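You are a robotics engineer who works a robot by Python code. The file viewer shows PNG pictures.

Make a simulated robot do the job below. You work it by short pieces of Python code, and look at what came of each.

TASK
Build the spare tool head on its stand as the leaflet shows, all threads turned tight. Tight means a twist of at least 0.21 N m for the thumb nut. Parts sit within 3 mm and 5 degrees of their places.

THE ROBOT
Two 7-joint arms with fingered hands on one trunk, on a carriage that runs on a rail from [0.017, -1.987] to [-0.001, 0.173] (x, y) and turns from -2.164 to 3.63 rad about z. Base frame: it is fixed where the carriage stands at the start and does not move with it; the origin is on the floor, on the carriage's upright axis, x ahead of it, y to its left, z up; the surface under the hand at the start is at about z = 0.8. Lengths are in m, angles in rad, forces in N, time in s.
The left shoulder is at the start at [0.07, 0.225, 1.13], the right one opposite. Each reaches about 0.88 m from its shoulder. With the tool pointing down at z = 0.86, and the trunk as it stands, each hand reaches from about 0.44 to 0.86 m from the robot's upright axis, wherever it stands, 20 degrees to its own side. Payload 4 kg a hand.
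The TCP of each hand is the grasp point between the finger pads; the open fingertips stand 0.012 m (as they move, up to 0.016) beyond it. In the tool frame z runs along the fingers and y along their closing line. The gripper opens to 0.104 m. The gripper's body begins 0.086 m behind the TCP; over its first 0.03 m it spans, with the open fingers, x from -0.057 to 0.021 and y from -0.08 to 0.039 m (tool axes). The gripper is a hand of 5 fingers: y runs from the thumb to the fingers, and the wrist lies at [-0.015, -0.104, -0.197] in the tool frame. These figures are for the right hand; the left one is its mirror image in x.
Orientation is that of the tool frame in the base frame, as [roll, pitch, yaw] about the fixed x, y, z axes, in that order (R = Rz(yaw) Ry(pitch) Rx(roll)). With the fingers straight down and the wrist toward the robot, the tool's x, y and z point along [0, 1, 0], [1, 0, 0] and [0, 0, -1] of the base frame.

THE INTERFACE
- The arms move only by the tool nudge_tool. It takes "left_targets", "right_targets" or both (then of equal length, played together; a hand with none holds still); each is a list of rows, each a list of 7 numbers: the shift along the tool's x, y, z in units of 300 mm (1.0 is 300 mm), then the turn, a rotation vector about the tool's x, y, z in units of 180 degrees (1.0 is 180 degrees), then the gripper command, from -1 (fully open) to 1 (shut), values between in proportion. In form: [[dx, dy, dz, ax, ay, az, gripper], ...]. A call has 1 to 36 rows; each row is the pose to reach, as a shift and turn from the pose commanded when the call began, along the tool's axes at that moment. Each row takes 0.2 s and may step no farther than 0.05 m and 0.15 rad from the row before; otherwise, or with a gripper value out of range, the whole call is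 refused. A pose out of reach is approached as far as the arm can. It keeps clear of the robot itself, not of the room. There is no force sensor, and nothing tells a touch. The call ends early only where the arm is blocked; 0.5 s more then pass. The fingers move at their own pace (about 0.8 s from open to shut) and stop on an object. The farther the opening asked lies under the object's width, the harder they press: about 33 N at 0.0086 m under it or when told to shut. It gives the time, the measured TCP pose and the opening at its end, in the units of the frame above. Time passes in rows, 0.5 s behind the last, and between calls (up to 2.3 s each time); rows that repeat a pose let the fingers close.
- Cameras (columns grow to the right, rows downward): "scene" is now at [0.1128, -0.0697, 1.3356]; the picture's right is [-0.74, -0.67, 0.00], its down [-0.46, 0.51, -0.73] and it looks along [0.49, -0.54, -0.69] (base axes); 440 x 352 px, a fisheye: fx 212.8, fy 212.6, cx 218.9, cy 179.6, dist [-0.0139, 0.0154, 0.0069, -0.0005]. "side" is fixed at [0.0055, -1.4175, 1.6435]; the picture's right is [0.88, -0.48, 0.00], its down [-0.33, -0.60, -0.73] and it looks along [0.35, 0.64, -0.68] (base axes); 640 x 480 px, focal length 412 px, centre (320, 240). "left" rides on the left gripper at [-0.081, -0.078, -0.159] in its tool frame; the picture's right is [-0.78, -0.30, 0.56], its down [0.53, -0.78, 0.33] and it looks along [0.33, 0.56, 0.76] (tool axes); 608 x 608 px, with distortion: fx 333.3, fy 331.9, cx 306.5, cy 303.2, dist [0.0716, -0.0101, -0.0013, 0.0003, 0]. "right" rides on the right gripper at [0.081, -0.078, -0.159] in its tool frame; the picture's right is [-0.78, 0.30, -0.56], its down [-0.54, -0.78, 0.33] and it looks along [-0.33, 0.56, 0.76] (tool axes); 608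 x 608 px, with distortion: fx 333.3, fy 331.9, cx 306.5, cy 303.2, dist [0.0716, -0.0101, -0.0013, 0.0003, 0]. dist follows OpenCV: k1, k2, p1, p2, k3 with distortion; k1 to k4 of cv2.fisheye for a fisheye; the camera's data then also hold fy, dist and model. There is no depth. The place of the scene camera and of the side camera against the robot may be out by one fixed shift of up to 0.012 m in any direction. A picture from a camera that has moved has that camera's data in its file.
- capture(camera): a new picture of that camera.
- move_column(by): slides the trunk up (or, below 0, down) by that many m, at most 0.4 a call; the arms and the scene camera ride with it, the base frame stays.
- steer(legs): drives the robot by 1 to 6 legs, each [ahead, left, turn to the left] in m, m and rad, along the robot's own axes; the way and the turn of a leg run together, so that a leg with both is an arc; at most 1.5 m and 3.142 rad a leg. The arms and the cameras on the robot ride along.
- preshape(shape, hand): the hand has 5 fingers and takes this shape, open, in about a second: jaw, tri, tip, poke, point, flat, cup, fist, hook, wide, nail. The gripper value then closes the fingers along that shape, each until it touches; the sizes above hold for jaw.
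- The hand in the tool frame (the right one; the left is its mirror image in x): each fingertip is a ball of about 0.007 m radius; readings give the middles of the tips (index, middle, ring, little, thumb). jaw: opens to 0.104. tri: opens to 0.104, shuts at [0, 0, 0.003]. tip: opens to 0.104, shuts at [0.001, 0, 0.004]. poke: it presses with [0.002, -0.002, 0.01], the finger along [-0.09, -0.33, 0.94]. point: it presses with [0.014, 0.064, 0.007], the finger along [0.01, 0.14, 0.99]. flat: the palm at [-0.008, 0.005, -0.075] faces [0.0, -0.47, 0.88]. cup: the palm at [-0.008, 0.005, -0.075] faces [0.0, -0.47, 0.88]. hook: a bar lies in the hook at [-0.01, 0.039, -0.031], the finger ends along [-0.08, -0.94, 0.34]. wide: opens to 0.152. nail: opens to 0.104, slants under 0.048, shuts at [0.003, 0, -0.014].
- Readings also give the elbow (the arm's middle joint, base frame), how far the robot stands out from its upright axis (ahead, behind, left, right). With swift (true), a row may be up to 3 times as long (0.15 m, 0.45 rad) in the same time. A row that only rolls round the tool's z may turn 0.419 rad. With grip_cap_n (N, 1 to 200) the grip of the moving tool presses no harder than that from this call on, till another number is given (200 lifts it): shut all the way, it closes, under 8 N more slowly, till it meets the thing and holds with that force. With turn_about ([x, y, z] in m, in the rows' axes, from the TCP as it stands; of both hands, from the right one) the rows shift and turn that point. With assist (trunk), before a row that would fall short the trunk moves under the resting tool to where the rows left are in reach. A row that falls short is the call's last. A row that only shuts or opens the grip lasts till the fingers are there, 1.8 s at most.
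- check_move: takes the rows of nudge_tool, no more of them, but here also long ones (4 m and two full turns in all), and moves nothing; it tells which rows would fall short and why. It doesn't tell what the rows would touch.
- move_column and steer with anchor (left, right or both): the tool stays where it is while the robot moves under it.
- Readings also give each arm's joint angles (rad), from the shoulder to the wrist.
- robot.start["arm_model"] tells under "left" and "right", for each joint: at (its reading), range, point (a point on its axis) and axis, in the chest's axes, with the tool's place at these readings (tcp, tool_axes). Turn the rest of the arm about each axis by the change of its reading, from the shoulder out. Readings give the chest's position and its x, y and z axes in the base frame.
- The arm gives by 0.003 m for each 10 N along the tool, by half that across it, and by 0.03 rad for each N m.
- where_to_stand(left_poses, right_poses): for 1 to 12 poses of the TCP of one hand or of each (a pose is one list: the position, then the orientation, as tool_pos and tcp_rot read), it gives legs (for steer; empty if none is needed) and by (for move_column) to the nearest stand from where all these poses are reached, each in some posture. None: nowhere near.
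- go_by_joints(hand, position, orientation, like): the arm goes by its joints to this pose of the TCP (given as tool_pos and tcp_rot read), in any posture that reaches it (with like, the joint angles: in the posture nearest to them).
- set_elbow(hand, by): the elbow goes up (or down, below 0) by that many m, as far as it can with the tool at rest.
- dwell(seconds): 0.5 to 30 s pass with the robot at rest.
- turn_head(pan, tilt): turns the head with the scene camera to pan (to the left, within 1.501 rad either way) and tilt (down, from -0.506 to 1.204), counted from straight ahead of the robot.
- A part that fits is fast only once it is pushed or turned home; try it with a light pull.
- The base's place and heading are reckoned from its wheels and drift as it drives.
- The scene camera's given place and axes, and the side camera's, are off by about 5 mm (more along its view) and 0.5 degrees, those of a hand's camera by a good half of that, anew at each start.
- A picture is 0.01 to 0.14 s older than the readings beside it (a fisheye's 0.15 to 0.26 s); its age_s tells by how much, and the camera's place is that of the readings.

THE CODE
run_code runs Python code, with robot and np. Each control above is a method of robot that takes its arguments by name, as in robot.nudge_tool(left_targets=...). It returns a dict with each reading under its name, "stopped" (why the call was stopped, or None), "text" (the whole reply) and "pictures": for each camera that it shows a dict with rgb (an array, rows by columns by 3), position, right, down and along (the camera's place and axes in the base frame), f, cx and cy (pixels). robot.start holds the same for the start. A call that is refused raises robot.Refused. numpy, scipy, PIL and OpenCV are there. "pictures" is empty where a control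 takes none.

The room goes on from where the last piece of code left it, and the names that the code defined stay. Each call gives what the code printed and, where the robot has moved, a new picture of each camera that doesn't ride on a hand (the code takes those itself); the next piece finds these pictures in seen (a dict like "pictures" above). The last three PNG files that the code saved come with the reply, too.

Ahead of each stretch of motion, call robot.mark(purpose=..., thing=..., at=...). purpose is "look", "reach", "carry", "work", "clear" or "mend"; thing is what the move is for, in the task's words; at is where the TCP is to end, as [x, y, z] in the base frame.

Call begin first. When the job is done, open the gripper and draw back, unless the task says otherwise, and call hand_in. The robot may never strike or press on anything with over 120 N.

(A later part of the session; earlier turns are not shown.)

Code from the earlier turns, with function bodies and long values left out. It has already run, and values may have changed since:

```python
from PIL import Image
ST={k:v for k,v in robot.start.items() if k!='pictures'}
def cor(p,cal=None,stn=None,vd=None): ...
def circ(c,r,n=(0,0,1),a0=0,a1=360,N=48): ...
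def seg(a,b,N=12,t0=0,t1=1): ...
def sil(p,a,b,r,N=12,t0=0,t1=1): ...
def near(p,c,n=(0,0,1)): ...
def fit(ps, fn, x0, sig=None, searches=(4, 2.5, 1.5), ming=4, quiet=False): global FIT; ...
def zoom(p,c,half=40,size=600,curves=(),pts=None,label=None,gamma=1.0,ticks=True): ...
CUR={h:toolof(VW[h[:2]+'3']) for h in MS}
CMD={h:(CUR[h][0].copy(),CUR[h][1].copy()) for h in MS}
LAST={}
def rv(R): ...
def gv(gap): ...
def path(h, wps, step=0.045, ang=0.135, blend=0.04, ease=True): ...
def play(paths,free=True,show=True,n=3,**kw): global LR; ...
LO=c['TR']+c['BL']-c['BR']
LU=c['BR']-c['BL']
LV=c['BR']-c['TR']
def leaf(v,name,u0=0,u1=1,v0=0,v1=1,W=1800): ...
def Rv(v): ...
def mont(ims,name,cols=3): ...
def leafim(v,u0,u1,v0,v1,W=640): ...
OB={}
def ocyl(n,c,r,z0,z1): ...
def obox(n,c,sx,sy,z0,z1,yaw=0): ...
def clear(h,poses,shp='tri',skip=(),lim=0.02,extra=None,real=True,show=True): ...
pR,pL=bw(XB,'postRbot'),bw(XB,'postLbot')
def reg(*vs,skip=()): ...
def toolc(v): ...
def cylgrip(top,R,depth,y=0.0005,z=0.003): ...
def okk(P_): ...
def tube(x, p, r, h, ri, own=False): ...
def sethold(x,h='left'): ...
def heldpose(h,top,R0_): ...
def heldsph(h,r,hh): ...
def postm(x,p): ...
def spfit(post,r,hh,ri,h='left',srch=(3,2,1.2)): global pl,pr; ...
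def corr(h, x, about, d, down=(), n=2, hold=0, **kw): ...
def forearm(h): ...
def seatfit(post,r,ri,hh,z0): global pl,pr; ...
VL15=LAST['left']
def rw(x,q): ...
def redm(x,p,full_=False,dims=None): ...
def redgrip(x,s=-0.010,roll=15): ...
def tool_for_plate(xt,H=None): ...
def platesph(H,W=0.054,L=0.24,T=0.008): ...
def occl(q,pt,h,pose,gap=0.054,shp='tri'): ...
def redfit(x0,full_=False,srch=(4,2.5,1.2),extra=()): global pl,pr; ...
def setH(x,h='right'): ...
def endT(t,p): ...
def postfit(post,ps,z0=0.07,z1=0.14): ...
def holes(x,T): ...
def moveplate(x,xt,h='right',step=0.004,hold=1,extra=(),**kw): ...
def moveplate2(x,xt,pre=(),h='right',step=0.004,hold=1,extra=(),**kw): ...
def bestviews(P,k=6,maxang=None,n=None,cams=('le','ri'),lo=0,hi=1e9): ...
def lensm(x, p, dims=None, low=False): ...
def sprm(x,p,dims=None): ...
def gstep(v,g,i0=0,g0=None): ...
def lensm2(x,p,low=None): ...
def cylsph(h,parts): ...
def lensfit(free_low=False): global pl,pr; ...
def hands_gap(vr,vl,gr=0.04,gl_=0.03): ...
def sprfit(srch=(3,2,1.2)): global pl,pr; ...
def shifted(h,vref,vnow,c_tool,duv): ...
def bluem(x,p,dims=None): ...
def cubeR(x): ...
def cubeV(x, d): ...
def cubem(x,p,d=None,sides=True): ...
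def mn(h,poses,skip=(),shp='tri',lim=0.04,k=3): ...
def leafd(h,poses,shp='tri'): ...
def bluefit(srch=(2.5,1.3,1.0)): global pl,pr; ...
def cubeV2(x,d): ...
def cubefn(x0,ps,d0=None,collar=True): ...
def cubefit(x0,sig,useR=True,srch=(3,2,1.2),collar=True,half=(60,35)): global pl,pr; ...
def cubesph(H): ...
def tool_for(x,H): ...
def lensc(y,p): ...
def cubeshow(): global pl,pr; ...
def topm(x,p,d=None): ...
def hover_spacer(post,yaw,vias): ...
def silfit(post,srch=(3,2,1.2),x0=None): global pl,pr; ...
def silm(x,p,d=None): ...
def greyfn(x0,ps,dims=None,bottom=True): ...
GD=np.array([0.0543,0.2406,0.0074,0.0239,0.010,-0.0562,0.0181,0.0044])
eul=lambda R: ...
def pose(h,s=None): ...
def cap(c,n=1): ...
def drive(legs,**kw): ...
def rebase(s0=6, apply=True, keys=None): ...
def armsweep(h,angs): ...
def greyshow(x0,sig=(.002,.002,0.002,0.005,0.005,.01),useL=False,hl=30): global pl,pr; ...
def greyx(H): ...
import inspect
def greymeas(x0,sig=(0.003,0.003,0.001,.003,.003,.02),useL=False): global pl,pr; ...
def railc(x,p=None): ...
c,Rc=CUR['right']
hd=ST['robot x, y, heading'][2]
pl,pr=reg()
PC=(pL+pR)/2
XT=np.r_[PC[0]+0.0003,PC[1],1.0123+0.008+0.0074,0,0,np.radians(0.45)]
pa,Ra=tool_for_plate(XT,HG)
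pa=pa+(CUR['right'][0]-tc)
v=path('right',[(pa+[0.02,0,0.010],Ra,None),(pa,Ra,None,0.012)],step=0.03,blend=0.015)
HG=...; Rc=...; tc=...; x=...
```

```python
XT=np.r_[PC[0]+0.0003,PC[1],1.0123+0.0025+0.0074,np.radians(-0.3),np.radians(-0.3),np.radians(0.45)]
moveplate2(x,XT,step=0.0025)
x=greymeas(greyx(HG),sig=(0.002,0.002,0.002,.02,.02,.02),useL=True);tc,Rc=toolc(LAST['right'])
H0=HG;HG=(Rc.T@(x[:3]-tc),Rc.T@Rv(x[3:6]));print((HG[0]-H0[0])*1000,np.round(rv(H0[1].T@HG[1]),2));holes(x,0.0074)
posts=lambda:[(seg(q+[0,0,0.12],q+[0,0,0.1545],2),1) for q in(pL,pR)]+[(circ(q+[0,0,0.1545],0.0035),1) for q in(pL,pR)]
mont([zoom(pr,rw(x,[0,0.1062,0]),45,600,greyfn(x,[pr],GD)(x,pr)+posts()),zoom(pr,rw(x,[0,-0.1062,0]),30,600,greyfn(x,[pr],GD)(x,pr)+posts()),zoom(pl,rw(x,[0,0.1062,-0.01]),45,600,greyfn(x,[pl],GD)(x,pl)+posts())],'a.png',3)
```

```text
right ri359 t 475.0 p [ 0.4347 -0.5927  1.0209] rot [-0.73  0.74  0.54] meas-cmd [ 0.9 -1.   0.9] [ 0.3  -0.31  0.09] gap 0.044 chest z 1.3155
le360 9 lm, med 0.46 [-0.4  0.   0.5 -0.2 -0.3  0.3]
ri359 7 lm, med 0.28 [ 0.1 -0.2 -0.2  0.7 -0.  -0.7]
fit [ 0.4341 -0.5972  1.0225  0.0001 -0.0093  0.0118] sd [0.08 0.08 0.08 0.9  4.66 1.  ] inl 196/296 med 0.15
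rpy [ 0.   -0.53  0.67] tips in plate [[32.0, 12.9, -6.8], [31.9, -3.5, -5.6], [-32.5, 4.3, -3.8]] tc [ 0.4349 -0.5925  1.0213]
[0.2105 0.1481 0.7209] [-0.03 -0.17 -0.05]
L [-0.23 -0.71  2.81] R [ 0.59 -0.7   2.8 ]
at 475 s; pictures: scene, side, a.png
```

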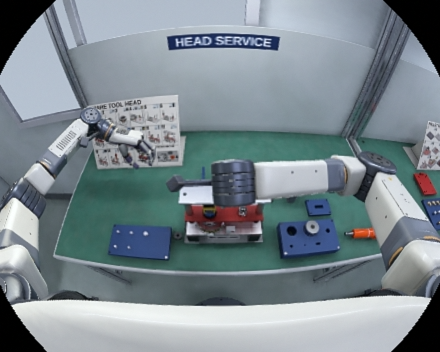

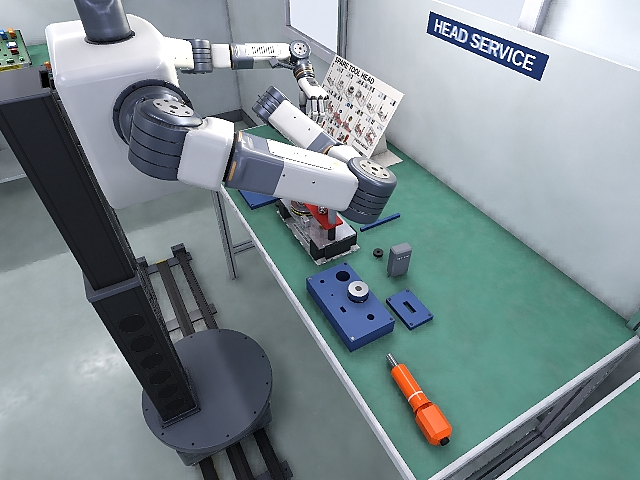

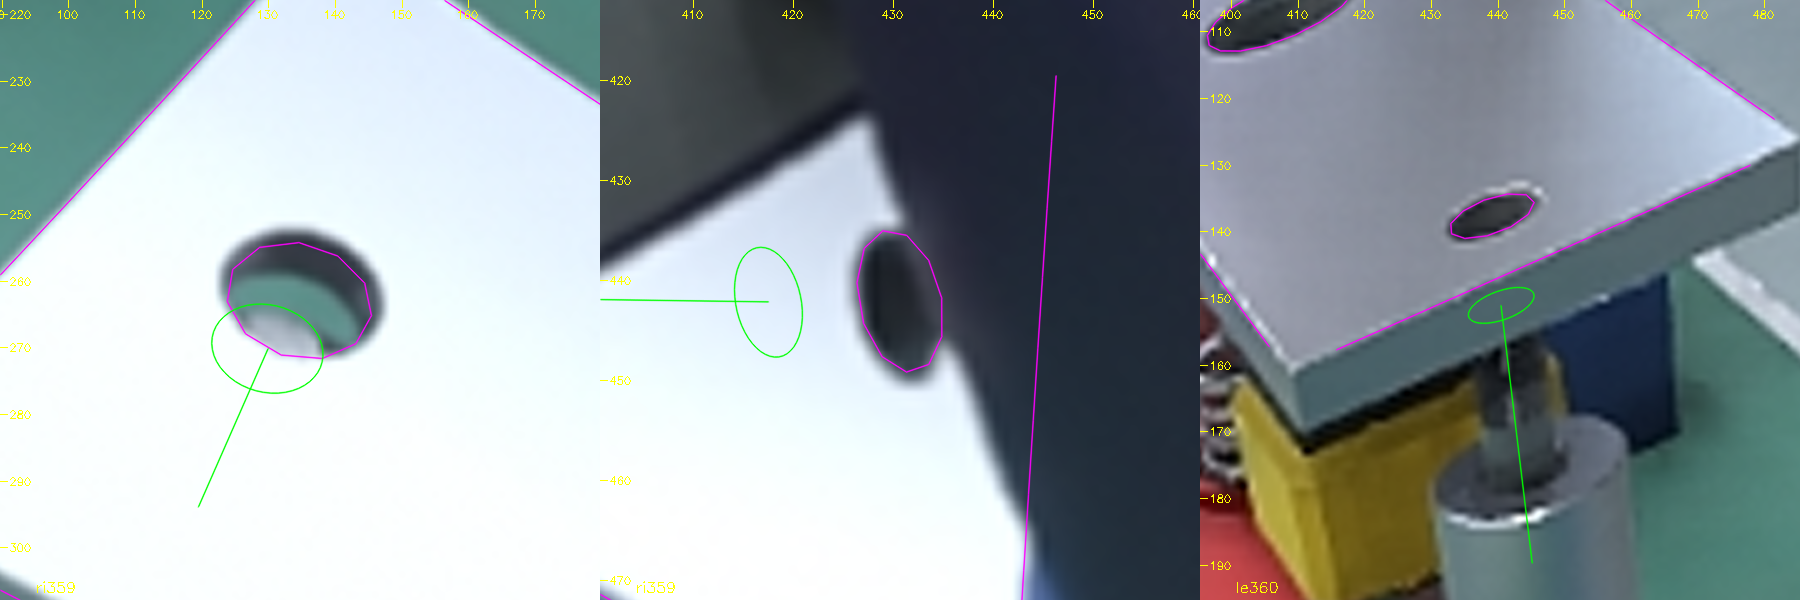

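```python
XT=np.r_[PC[0]+0.0003,PC[1]-0.0002,x[2]-0.0015,0,np.radians(-0.4),np.radians(0.5)]
moveplate2(x,XT,step=0.002,extra=[((0,0,-0.0065),3)],hold=0)
x=greymeas(greyx(HG),sig=(0.002,0.002,0.004,.04,.03,.02),useL=True);tc,Rc=toolc(LAST['right'])
H0=HG;HG=(Rc.T@(x[:3]-tc),Rc.T@Rv(x[3:6]));print((HG[0]-H0[0])*1000,np.round(rv(H0[1].T@HG[1]),2));holes(x,0.0074)
mont([zoom(pr,rw(x,[0,0.1062,0]),45,600,greyfn(x,[pr],GD)(x,pr)+posts()),zoom(pr,rw(x,[0,-0.1062,0]),30,600,greyfn(x,[pr],GD)(x,pr)+posts()),zoom(pl,rw(x,[0,0.05,-0.01]),80,600,greyfn(x,[pl],GD)(x,pl)+posts())],'a.png',3)
```

```text
right ri361 t 476.3 p [ 0.4343 -0.5911  1.0113] rot [-0.68  0.74  0.23] meas-cmd [ 0.2  0.1 -0.7] [ 0.34 -0.45 -0.05] gap 0.0444 chest z 1.3155
le362 10 lm, med 0.47 [-0.6  0.2  0.7 -0.2 -0.2  0. ]
ri361 6 lm, med 0.30 [ 0.4 -0.2 -0.8 -0.2  0.8 -0.8]
fit [ 0.4337 -0.5964  1.0137 -0.0091  0.0055  0.0045] sd [0.07 0.08 0.09 0.96 4.89 0.9 ] inl 197/296 med 0.20
rpy [-0.52  0.32  0.25] tips in plate [[31.2, 13.7, -6.9], [31.2, -3.9, -6.1], [-31.4, 5.6, -5.2]] tc [ 0.4342 -0.5912  1.0123]
[-0.5464  0.4441 -0.172 ] [-0.51  0.83 -0.06]
L [ 0.08 -0.02 -6.91] R [-0.65 -0.01 -4.98]
at 476 s; pictures: scene, side, a.png
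```

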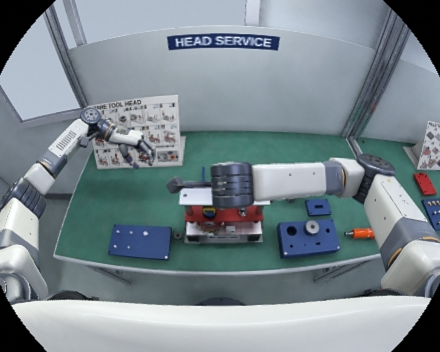

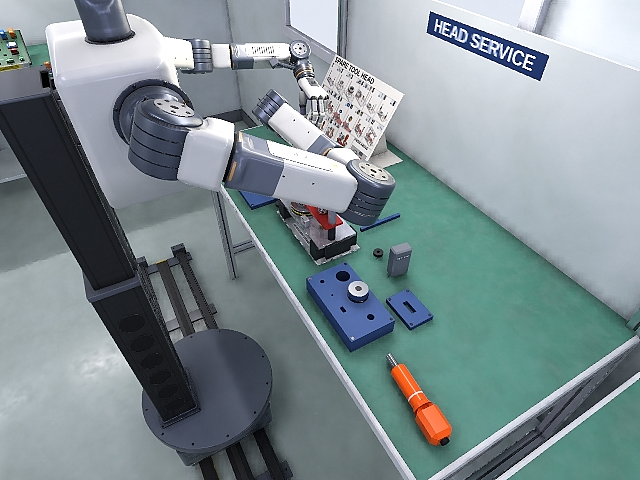

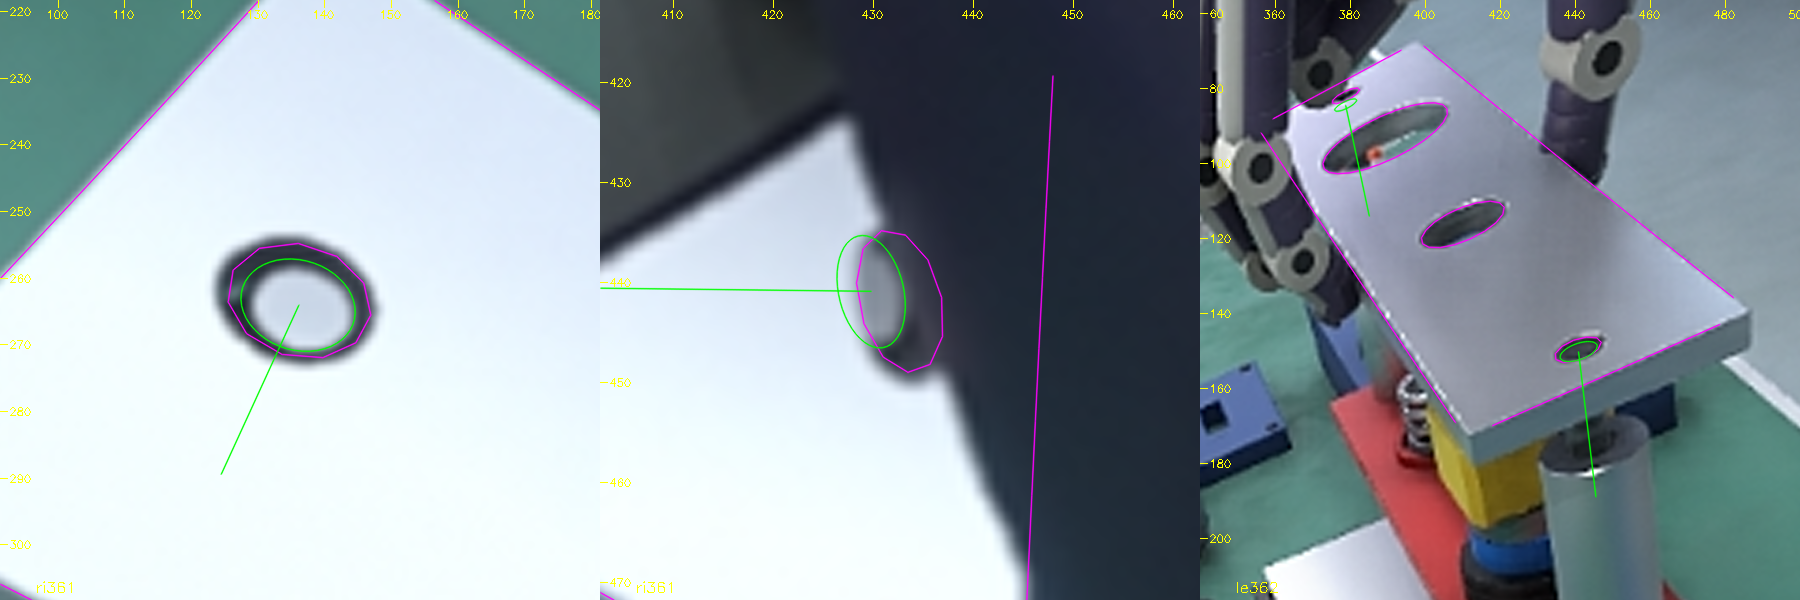

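```python
XT=np.r_[x[0]+0.0002,x[1],0.9980,np.radians(-0.2),x[4],np.radians(0.4)]
moveplate2(x,XT,step=0.004,hold=0)
x=greymeas(greyx(HG),sig=(0.002,0.002,0.004,.04,.03,.02),useL=True);tc,Rc=toolc(LAST['right'])
H0=HG;HG=(Rc.T@(x[:3]-tc),Rc.T@Rv(x[3:6]));print((HG[0]-H0[0])*1000,np.round(rv(H0[1].T@HG[1]),2));holes(x,0.0074)
mont([zoom(pr,rw(x,[0,0.1062,0]),45,600,greyfn(x,[pr],GD)(x,pr)+posts()),zoom(pr,rw(x,[0,-0.1062,0]),30,600,greyfn(x,[pr],GD)(x,pr)+posts()),zoom(pl,rw(x,[0,0.05,-0.01]),80,600,greyfn(x,[pl],GD)(x,pl)+posts())],'a.png',3)
```

```text
right ri363 t 477.5 p [ 0.4341 -0.5919  0.9975] rot [-0.71  0.86  0.28] meas-cmd [-0.2 -0.7  1.1] [-0.   -0.33 -0.14] gap 0.0444 chest z 1.3157
le364 10 lm, med 0.34 [-0.7 -0.1  0.4 -0.4 -0.2  0.1]
ri363 7 lm, med 0.20 [ 0.4 -0.1 -0.2  0.2  0.2 -0. ]
fit [ 0.4335 -0.5974  0.9996 -0.0104 -0.0014  0.0108] sd [0.08 0.09 0.09 1.09 5.54 1.03] inl 175/296 med 0.19
rpy [-0.59 -0.08  0.62] tips in plate [[31.8, 12.4, -7.0], [31.1, -3.9, -6.1], [-31.4, 6.0, -4.6]] tc [ 0.4342 -0.5921  0.9979]
[-0.0788 -0.2922 -0.3567] [-0.11 -0.5   0.32]
L [ -0.78  -1.04 -21.16] R [ -0.17  -1.02 -18.95]
at 477 s; pictures: scene, side, a.png
```

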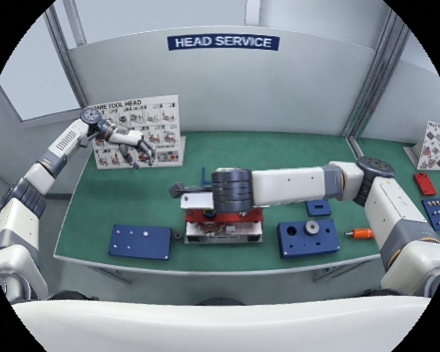

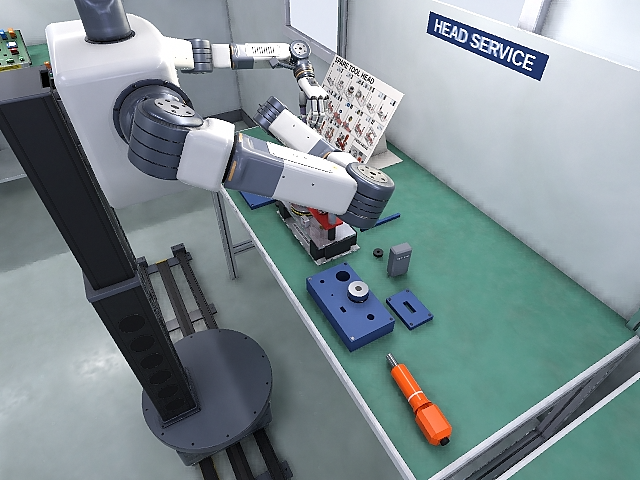

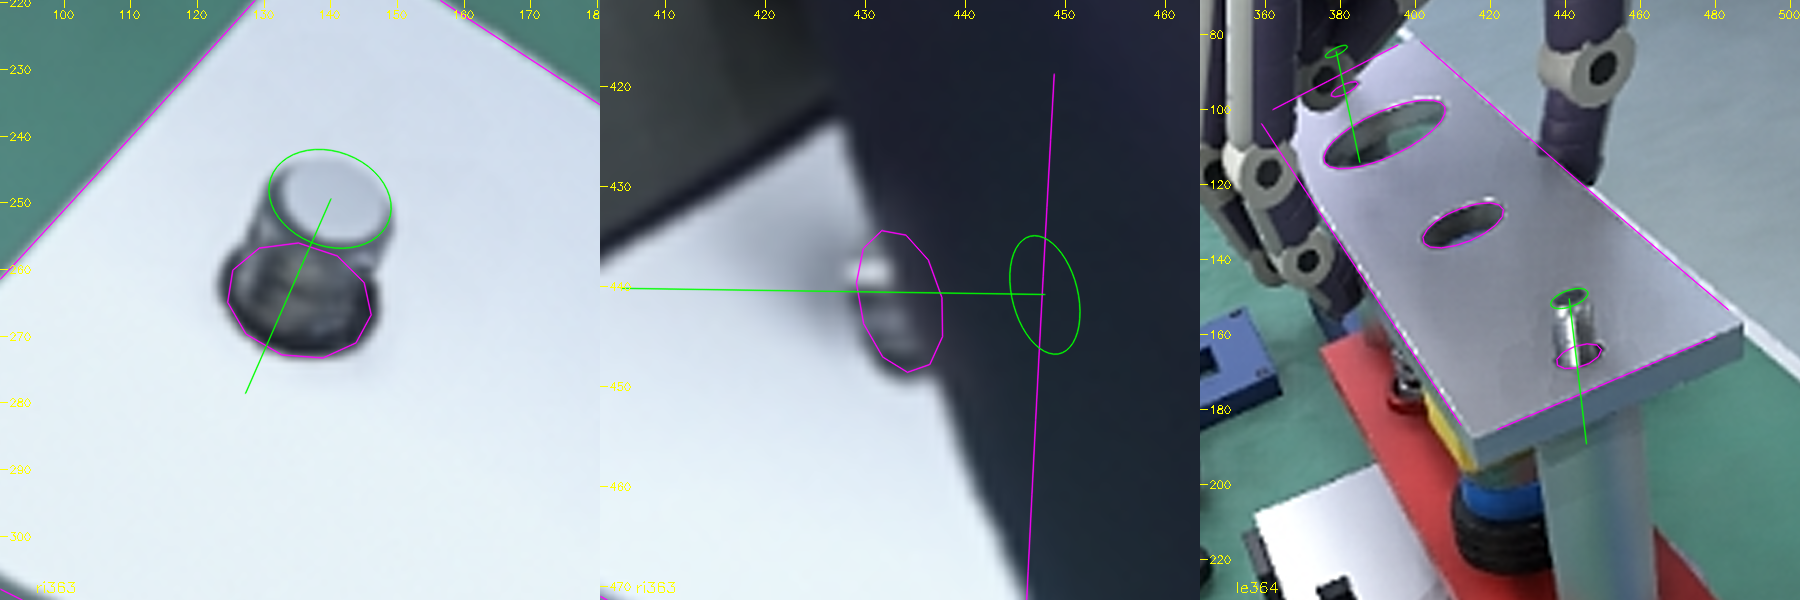

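```python
p,R=CMD['right'];g4=gv(0.072)
robot.mark(purpose='clear',thing='grey top plate',at=[0.45,-0.62,1.06])
v=[(p+[0.0003,0.0005,-0.0018],R,1.0),(p+[0.0003,0.0005,-0.0018],R,g4)]
play({'right':v},free=False);print(ST['right_fingertips'])
if ST['right_finger_gap']>0.065:
    p,R=CMD['right']
    v=[(p+np.array(d),R,g4) for d in[(0,0,0.012),(0,0,0.032),(0.006,-0.008,0.052),(0.016,-0.025,0.064)]]
    play({'right':v},free=True)
x0=np.r_[PC[0],PC[1],0.9982,0,0,np.radians(0.45)]
x=greymeas(x0,sig=(0.002,0.002,0.003,.02,.02,.02),useL=True);holes(x,0.0074);XTOP=x.copy()
mont([zoom(pr,np.array([304,304.]),304,900,greyfn(x,[pr],GD)(x,pr)+posts()),zoom(pl,rw(x,[0,0.03,-0.03]),130,900,greyfn(x,[pl],GD)(x,pl)+posts())],'a.png',2)
```

```text
right ri365 t 478.9 p [ 0.4349 -0.5932  0.997 ] rot [-0.86  0.78  0.19] meas-cmd [ 0.3 -2.5  2.5] [-0.15 -0.41 -0.22] gap 0.0724 chest z 1.3157
[[0.0088, 0.0436, 0.0046], [-0.0077, 0.0439, 0.0035], [-0.0247, -0.0067, -0.0564], [-0.0367, -0.0083, -0.0627], [-0.0005, -0.0445, 0.0028]]
right ri366 t 480.4 p [ 0.4515 -0.6152  1.0588] rot [-0.63  0.79  0.35] meas-cmd [1.  0.5 0.3] [ 0.08 -0.39 -0.07] gap 0.0718 chest z 1.3159
le367 11 lm, med 0.47 [-0.7 -0.2  0.5 -0.4  0.   0.2]
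ri366 9 lm, med 0.31 [ 0.6  0.5  0.1 -1.   0.9 -0.2]
fit [ 0.4336 -0.5972  0.9988 -0.0012 -0.0103  0.0081] sd [0.07 0.11 0.1  1.17 5.5  1.02] inl 207/296 med 0.18
rpy [-0.07 -0.59  0.46] tips in plate [[61.9, -9.6, 54.1], [62.2, -26.1, 55.3], [-25.5, -17.4, 58.4]] tc [ 0.4513 -0.6162  1.059 ]
L [ -0.34  -0.7  -21.02] R [ -0.3   -0.7  -20.76]
at 480 s; pictures: scene, side, a.png
```

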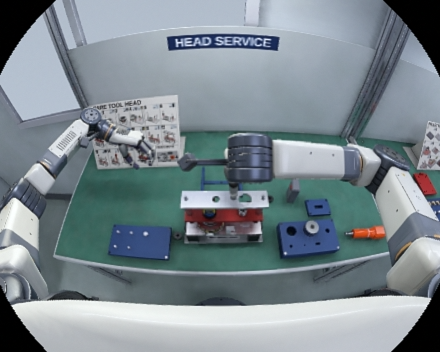

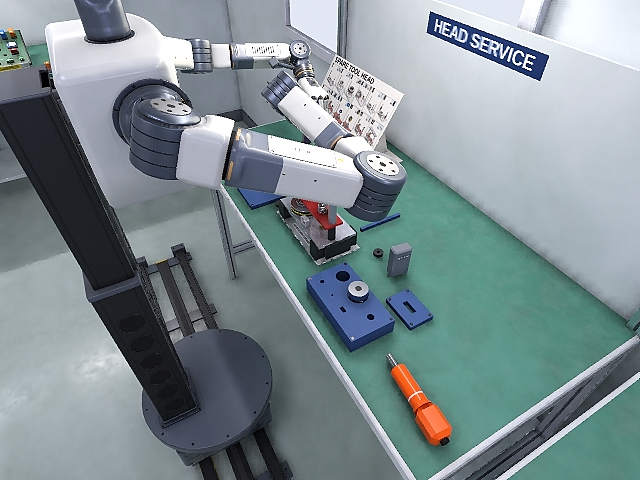

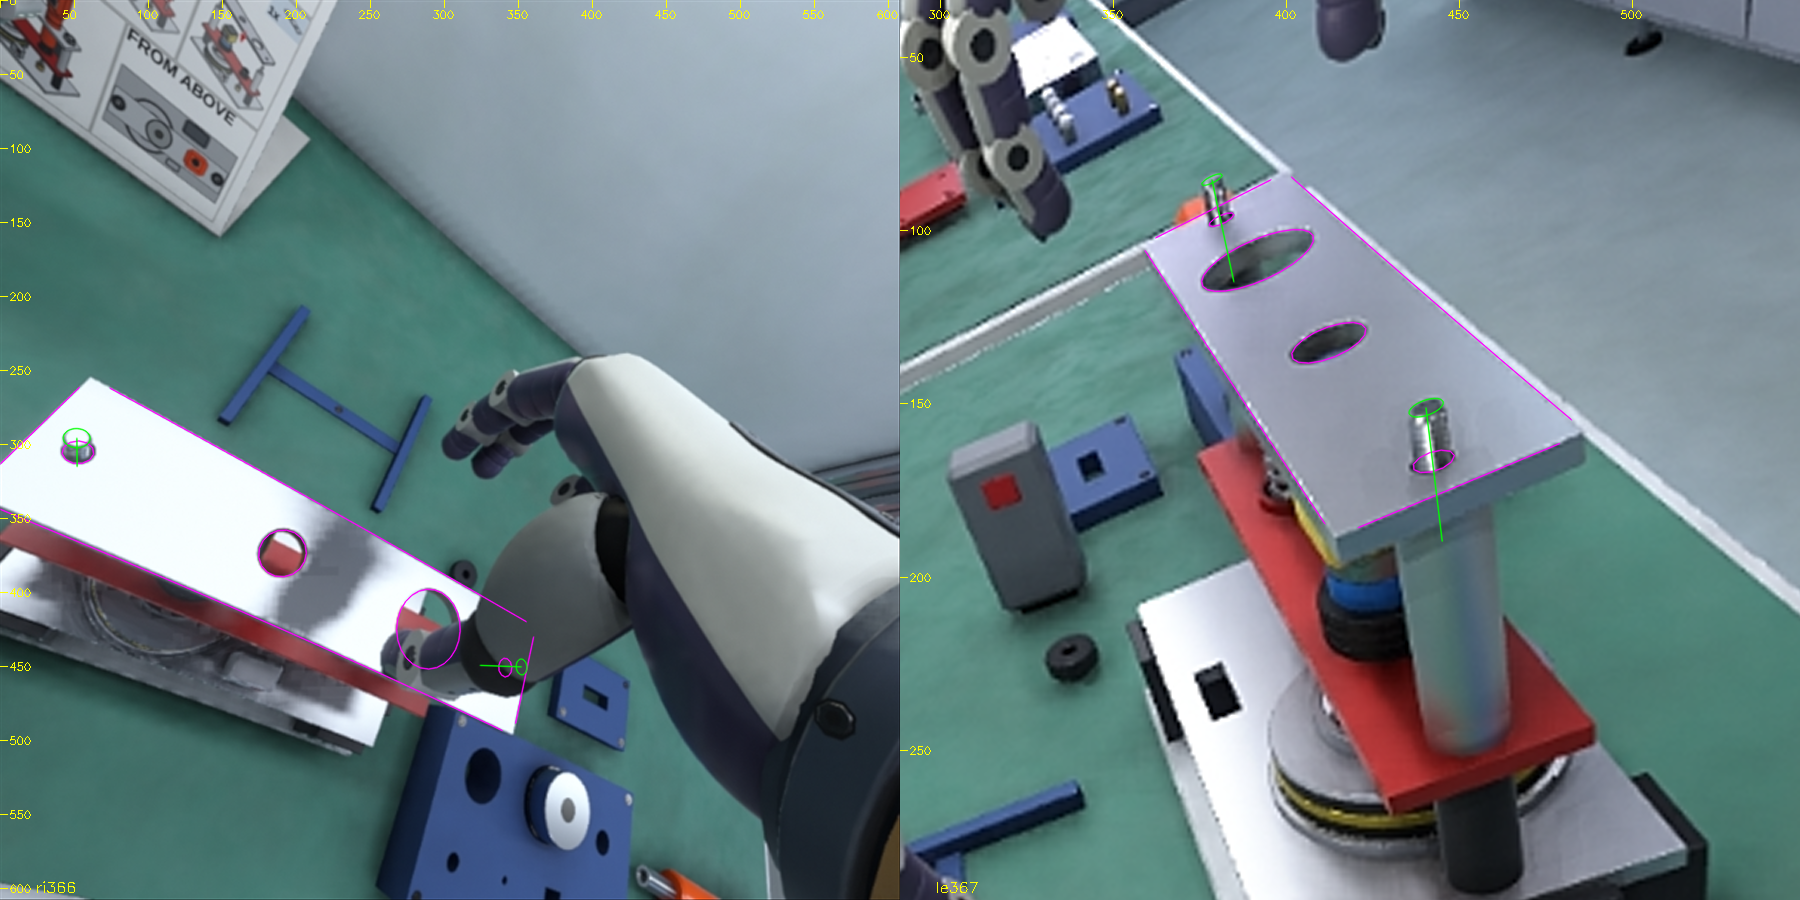

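```python
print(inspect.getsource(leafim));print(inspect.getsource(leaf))
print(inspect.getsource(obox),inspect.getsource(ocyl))
NR=np.array([0.5461,-0.7753,0.814]);NL=np.array([0.396,-0.4381,0.814])
vr=bestviews(NR,9);vl=bestviews(NL,9);print(vr,vl)
ims=[zoom(cor(v),P-[0,0,0.004],0.022*333/np.linalg.norm(cor(v)['position']-P),320,gamma=0.6,ticks=False) for P,vs in((NR,vr),(NL,vl)) for v in vs]
mont(ims,'a.png',6)
```

```text
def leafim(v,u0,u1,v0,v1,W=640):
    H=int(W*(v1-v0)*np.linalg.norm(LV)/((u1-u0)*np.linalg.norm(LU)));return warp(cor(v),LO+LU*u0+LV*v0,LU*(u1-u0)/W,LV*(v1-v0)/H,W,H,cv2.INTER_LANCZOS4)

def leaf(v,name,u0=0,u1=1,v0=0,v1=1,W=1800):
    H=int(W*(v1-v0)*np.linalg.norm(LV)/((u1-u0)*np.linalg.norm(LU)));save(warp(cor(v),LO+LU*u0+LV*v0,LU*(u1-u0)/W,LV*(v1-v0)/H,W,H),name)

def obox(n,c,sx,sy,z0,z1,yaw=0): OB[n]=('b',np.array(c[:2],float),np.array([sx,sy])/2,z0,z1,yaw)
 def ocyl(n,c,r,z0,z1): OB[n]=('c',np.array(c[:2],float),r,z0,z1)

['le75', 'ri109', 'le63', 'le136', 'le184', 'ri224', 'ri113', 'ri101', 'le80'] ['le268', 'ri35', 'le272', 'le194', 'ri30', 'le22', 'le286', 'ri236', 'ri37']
at 480 s; pictures: a.png
```

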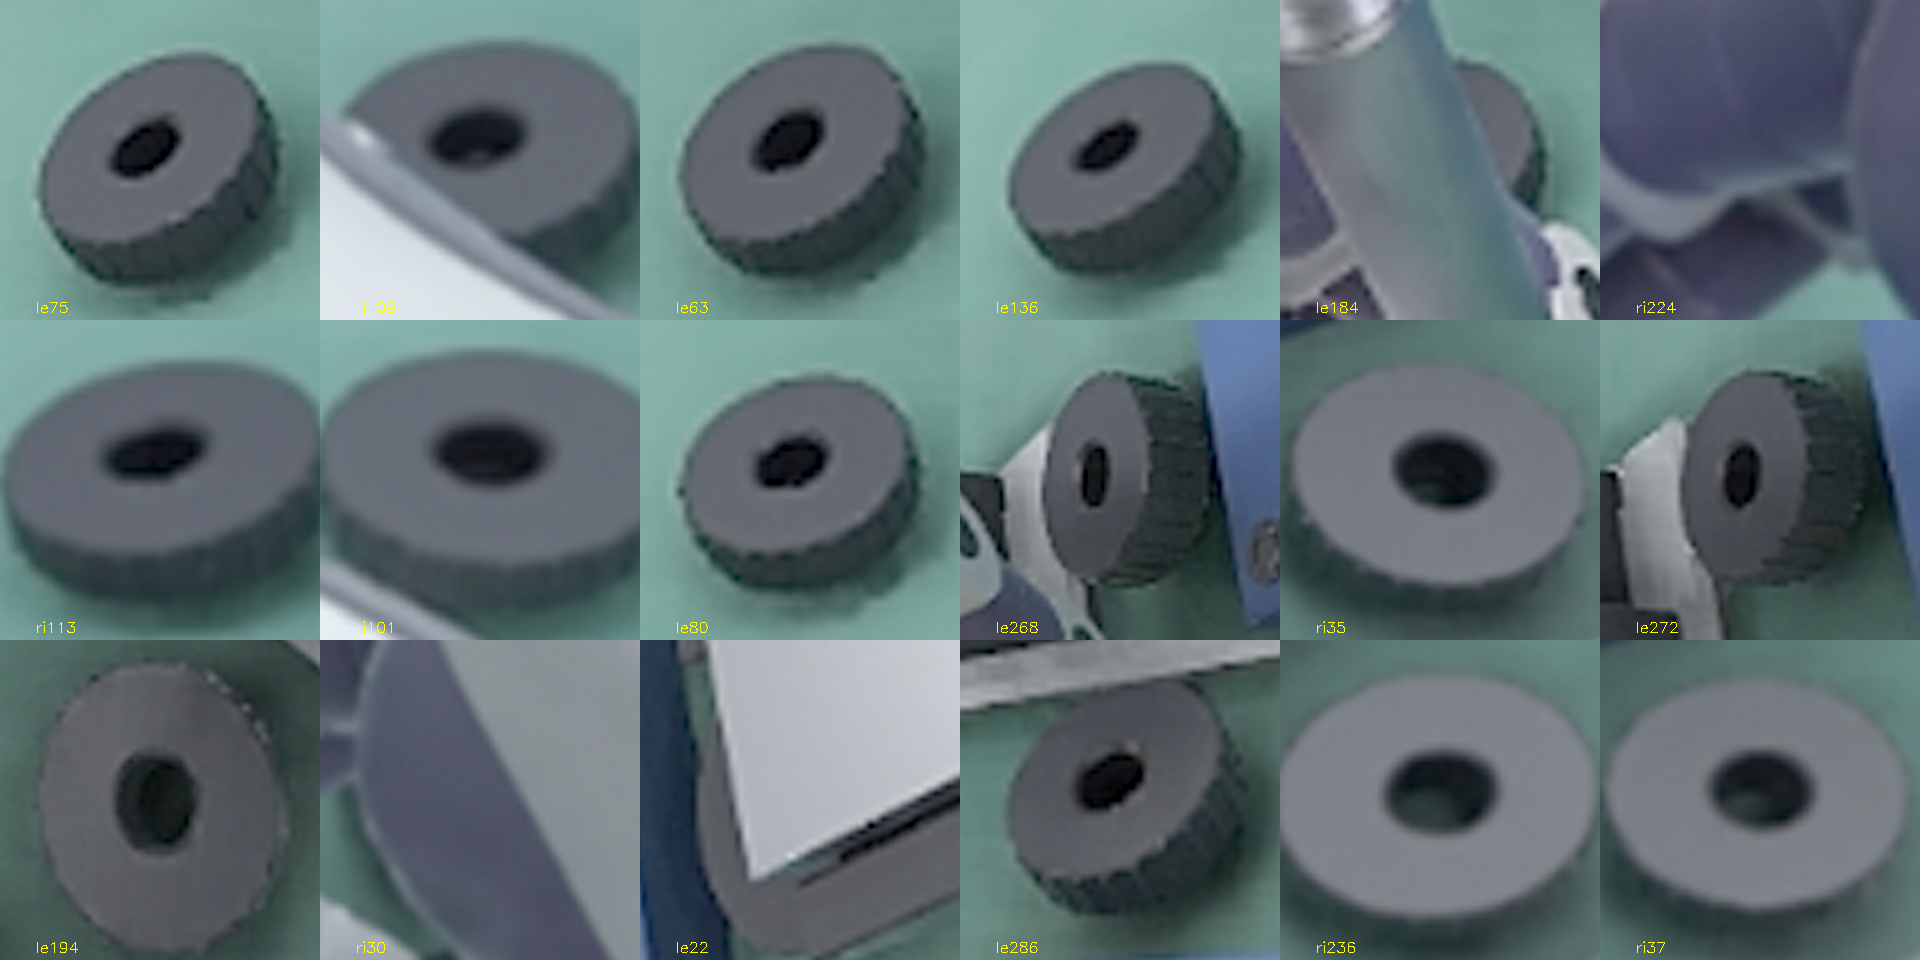

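```python
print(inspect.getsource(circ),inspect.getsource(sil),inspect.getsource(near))
def nutfn(x,p):
    c=x[:3];r,rh,hh=x[3:6];n=np.array([0,0,1.])
    return [circ(c,r,n,N=30),circ(c,rh,n,N=14),near(p,c-n*hh,r,n)]
for P,vs in((NR,['le75','le63','le136','ri113','le80']),(NL,['le268','ri35','le272','le194','le286','ri236','ri37'])):
    ps=[cor(v) for v in vs]
    xx=fit(ps,nutfn,np.r_[P,0.015,0.005,0.012],[.002,.002,.002,.002,.002,.003],searches=(4,2.5,1.5));print(np.round(xx,4))
    if P is NR: XNR=xx;pR_=ps
    else: XNL=xx;pL_=ps
ims=[zoom(p,xx[:3]-[0,0,0.004],0.024*333/np.linalg.norm(p['position']-xx[:3]),320,nutfn(xx,p),gamma=0.6,ticks=False) for xx,ps in((XNR,pR_),(XNL,pL_)) for p in ps]
mont(ims,'a.png',6)
leaf(VL15,'b.png',0,1,0.68,1.0,1900)
```

```text
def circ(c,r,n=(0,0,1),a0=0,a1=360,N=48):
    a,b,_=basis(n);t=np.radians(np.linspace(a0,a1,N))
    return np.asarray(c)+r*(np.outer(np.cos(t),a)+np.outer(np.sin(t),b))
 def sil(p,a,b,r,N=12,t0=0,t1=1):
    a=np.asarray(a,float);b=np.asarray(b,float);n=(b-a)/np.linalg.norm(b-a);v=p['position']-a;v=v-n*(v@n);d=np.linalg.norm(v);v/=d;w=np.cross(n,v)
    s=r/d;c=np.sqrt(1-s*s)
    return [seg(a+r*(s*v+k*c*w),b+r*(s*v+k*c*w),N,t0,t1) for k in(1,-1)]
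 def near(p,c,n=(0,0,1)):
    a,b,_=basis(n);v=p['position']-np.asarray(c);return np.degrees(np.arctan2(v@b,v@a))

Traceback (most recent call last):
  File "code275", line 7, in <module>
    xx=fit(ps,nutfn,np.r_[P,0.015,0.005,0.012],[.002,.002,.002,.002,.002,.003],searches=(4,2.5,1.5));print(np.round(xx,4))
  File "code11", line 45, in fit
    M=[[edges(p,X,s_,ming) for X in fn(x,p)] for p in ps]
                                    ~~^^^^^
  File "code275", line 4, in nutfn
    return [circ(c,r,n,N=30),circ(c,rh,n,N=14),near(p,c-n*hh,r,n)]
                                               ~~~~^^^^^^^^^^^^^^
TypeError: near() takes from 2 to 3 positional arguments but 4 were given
at 480 s; pictures: none, as the robot has not moved
```

```python
def nutfn(x,p):
    c=x[:3];r,rh,hh=x[3:6];n=np.array([0,0,1.]);a=near(p,c,n)
    return [circ(c,r,n,N=30),circ(c,rh,n,N=14),circ(c-n*hh,r,n,a-75,a+75,N=14)]
for P,vs in((NR,['le75','le63','le136','ri113','le80']),(NL,['le268','ri35','le272','le194','le286','ri236','ri37'])):
    ps=[cor(v) for v in vs]
    xx=fit(ps,nutfn,np.r_[P,0.015,0.005,0.012],[.002,.002,.002,.002,.002,.003],searches=(4,2.5,1.5));print(np.round(xx,4))
    if P is NR: XNR=xx;pR_=ps
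    else: XNL=xx;pL_=ps
ims=[zoom(p,xx[:3]-[0,0,0.004],0.024*333/np.linalg.norm(p['position']-xx[:3]),320,nutfn(xx,p),gamma=0.6,ticks=False) for xx,ps in((XNR,pR_),(XNL,pL_)) for p in ps]
mont(ims,'a.png',6)
leaf(VL15,'b.png',0,1,0.66,1.0,1900)
```

```text
fit [ 0.5478 -0.7754  0.812   0.0142  0.0044  0.0153] sd [0.35 0.12 0.37 0.08 0.12 0.28] inl 221/290 med 0.27
[ 0.5478 -0.7754  0.812   0.0142  0.0044  0.0153]
fit [ 0.3958 -0.4383  0.8139  0.0137  0.0048  0.015 ] sd [0.05 0.06 0.11 0.05 0.07 0.4 ] inl 243/406 med 0.30
[ 0.3958 -0.4383  0.8139  0.0137  0.0048  0.015 ]
at 480 s; pictures: a.png, b.png
```

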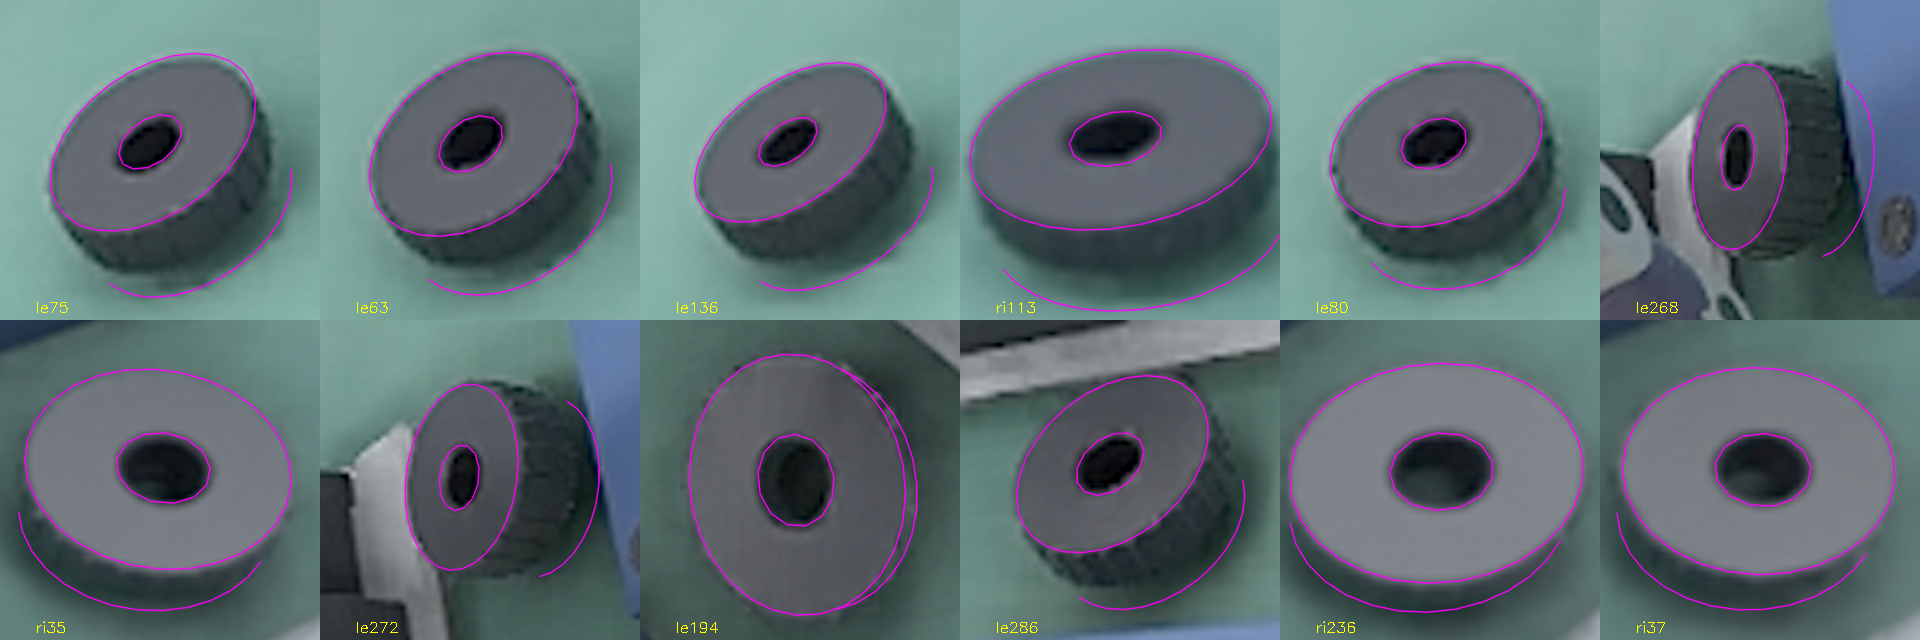

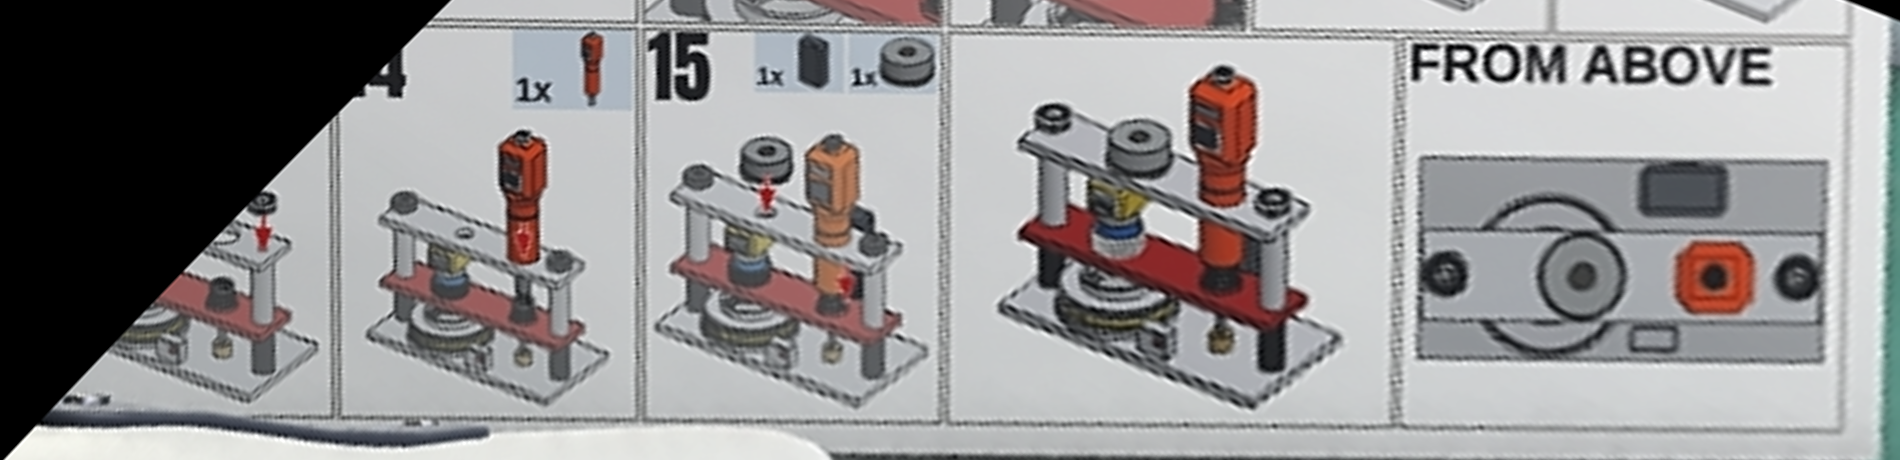

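```python
P13=LO+LU*0.10+LV*0.84;nL=np.cross(LU,LV);nL/=np.linalg.norm(nL)
vs=bestviews(P13,12,n=nL);print(vs)
mont([leafim(v,0.01,0.19,0.67,0.98,480) for v in vs],'a.png',4)
```

```text
['le225', 'le223', 'le298', 'le296', 'le330', 'le0', 'le14', 'le12', 'le16', 'le284', 'le1', 'le104']
at 480 s; pictures: a.png
```

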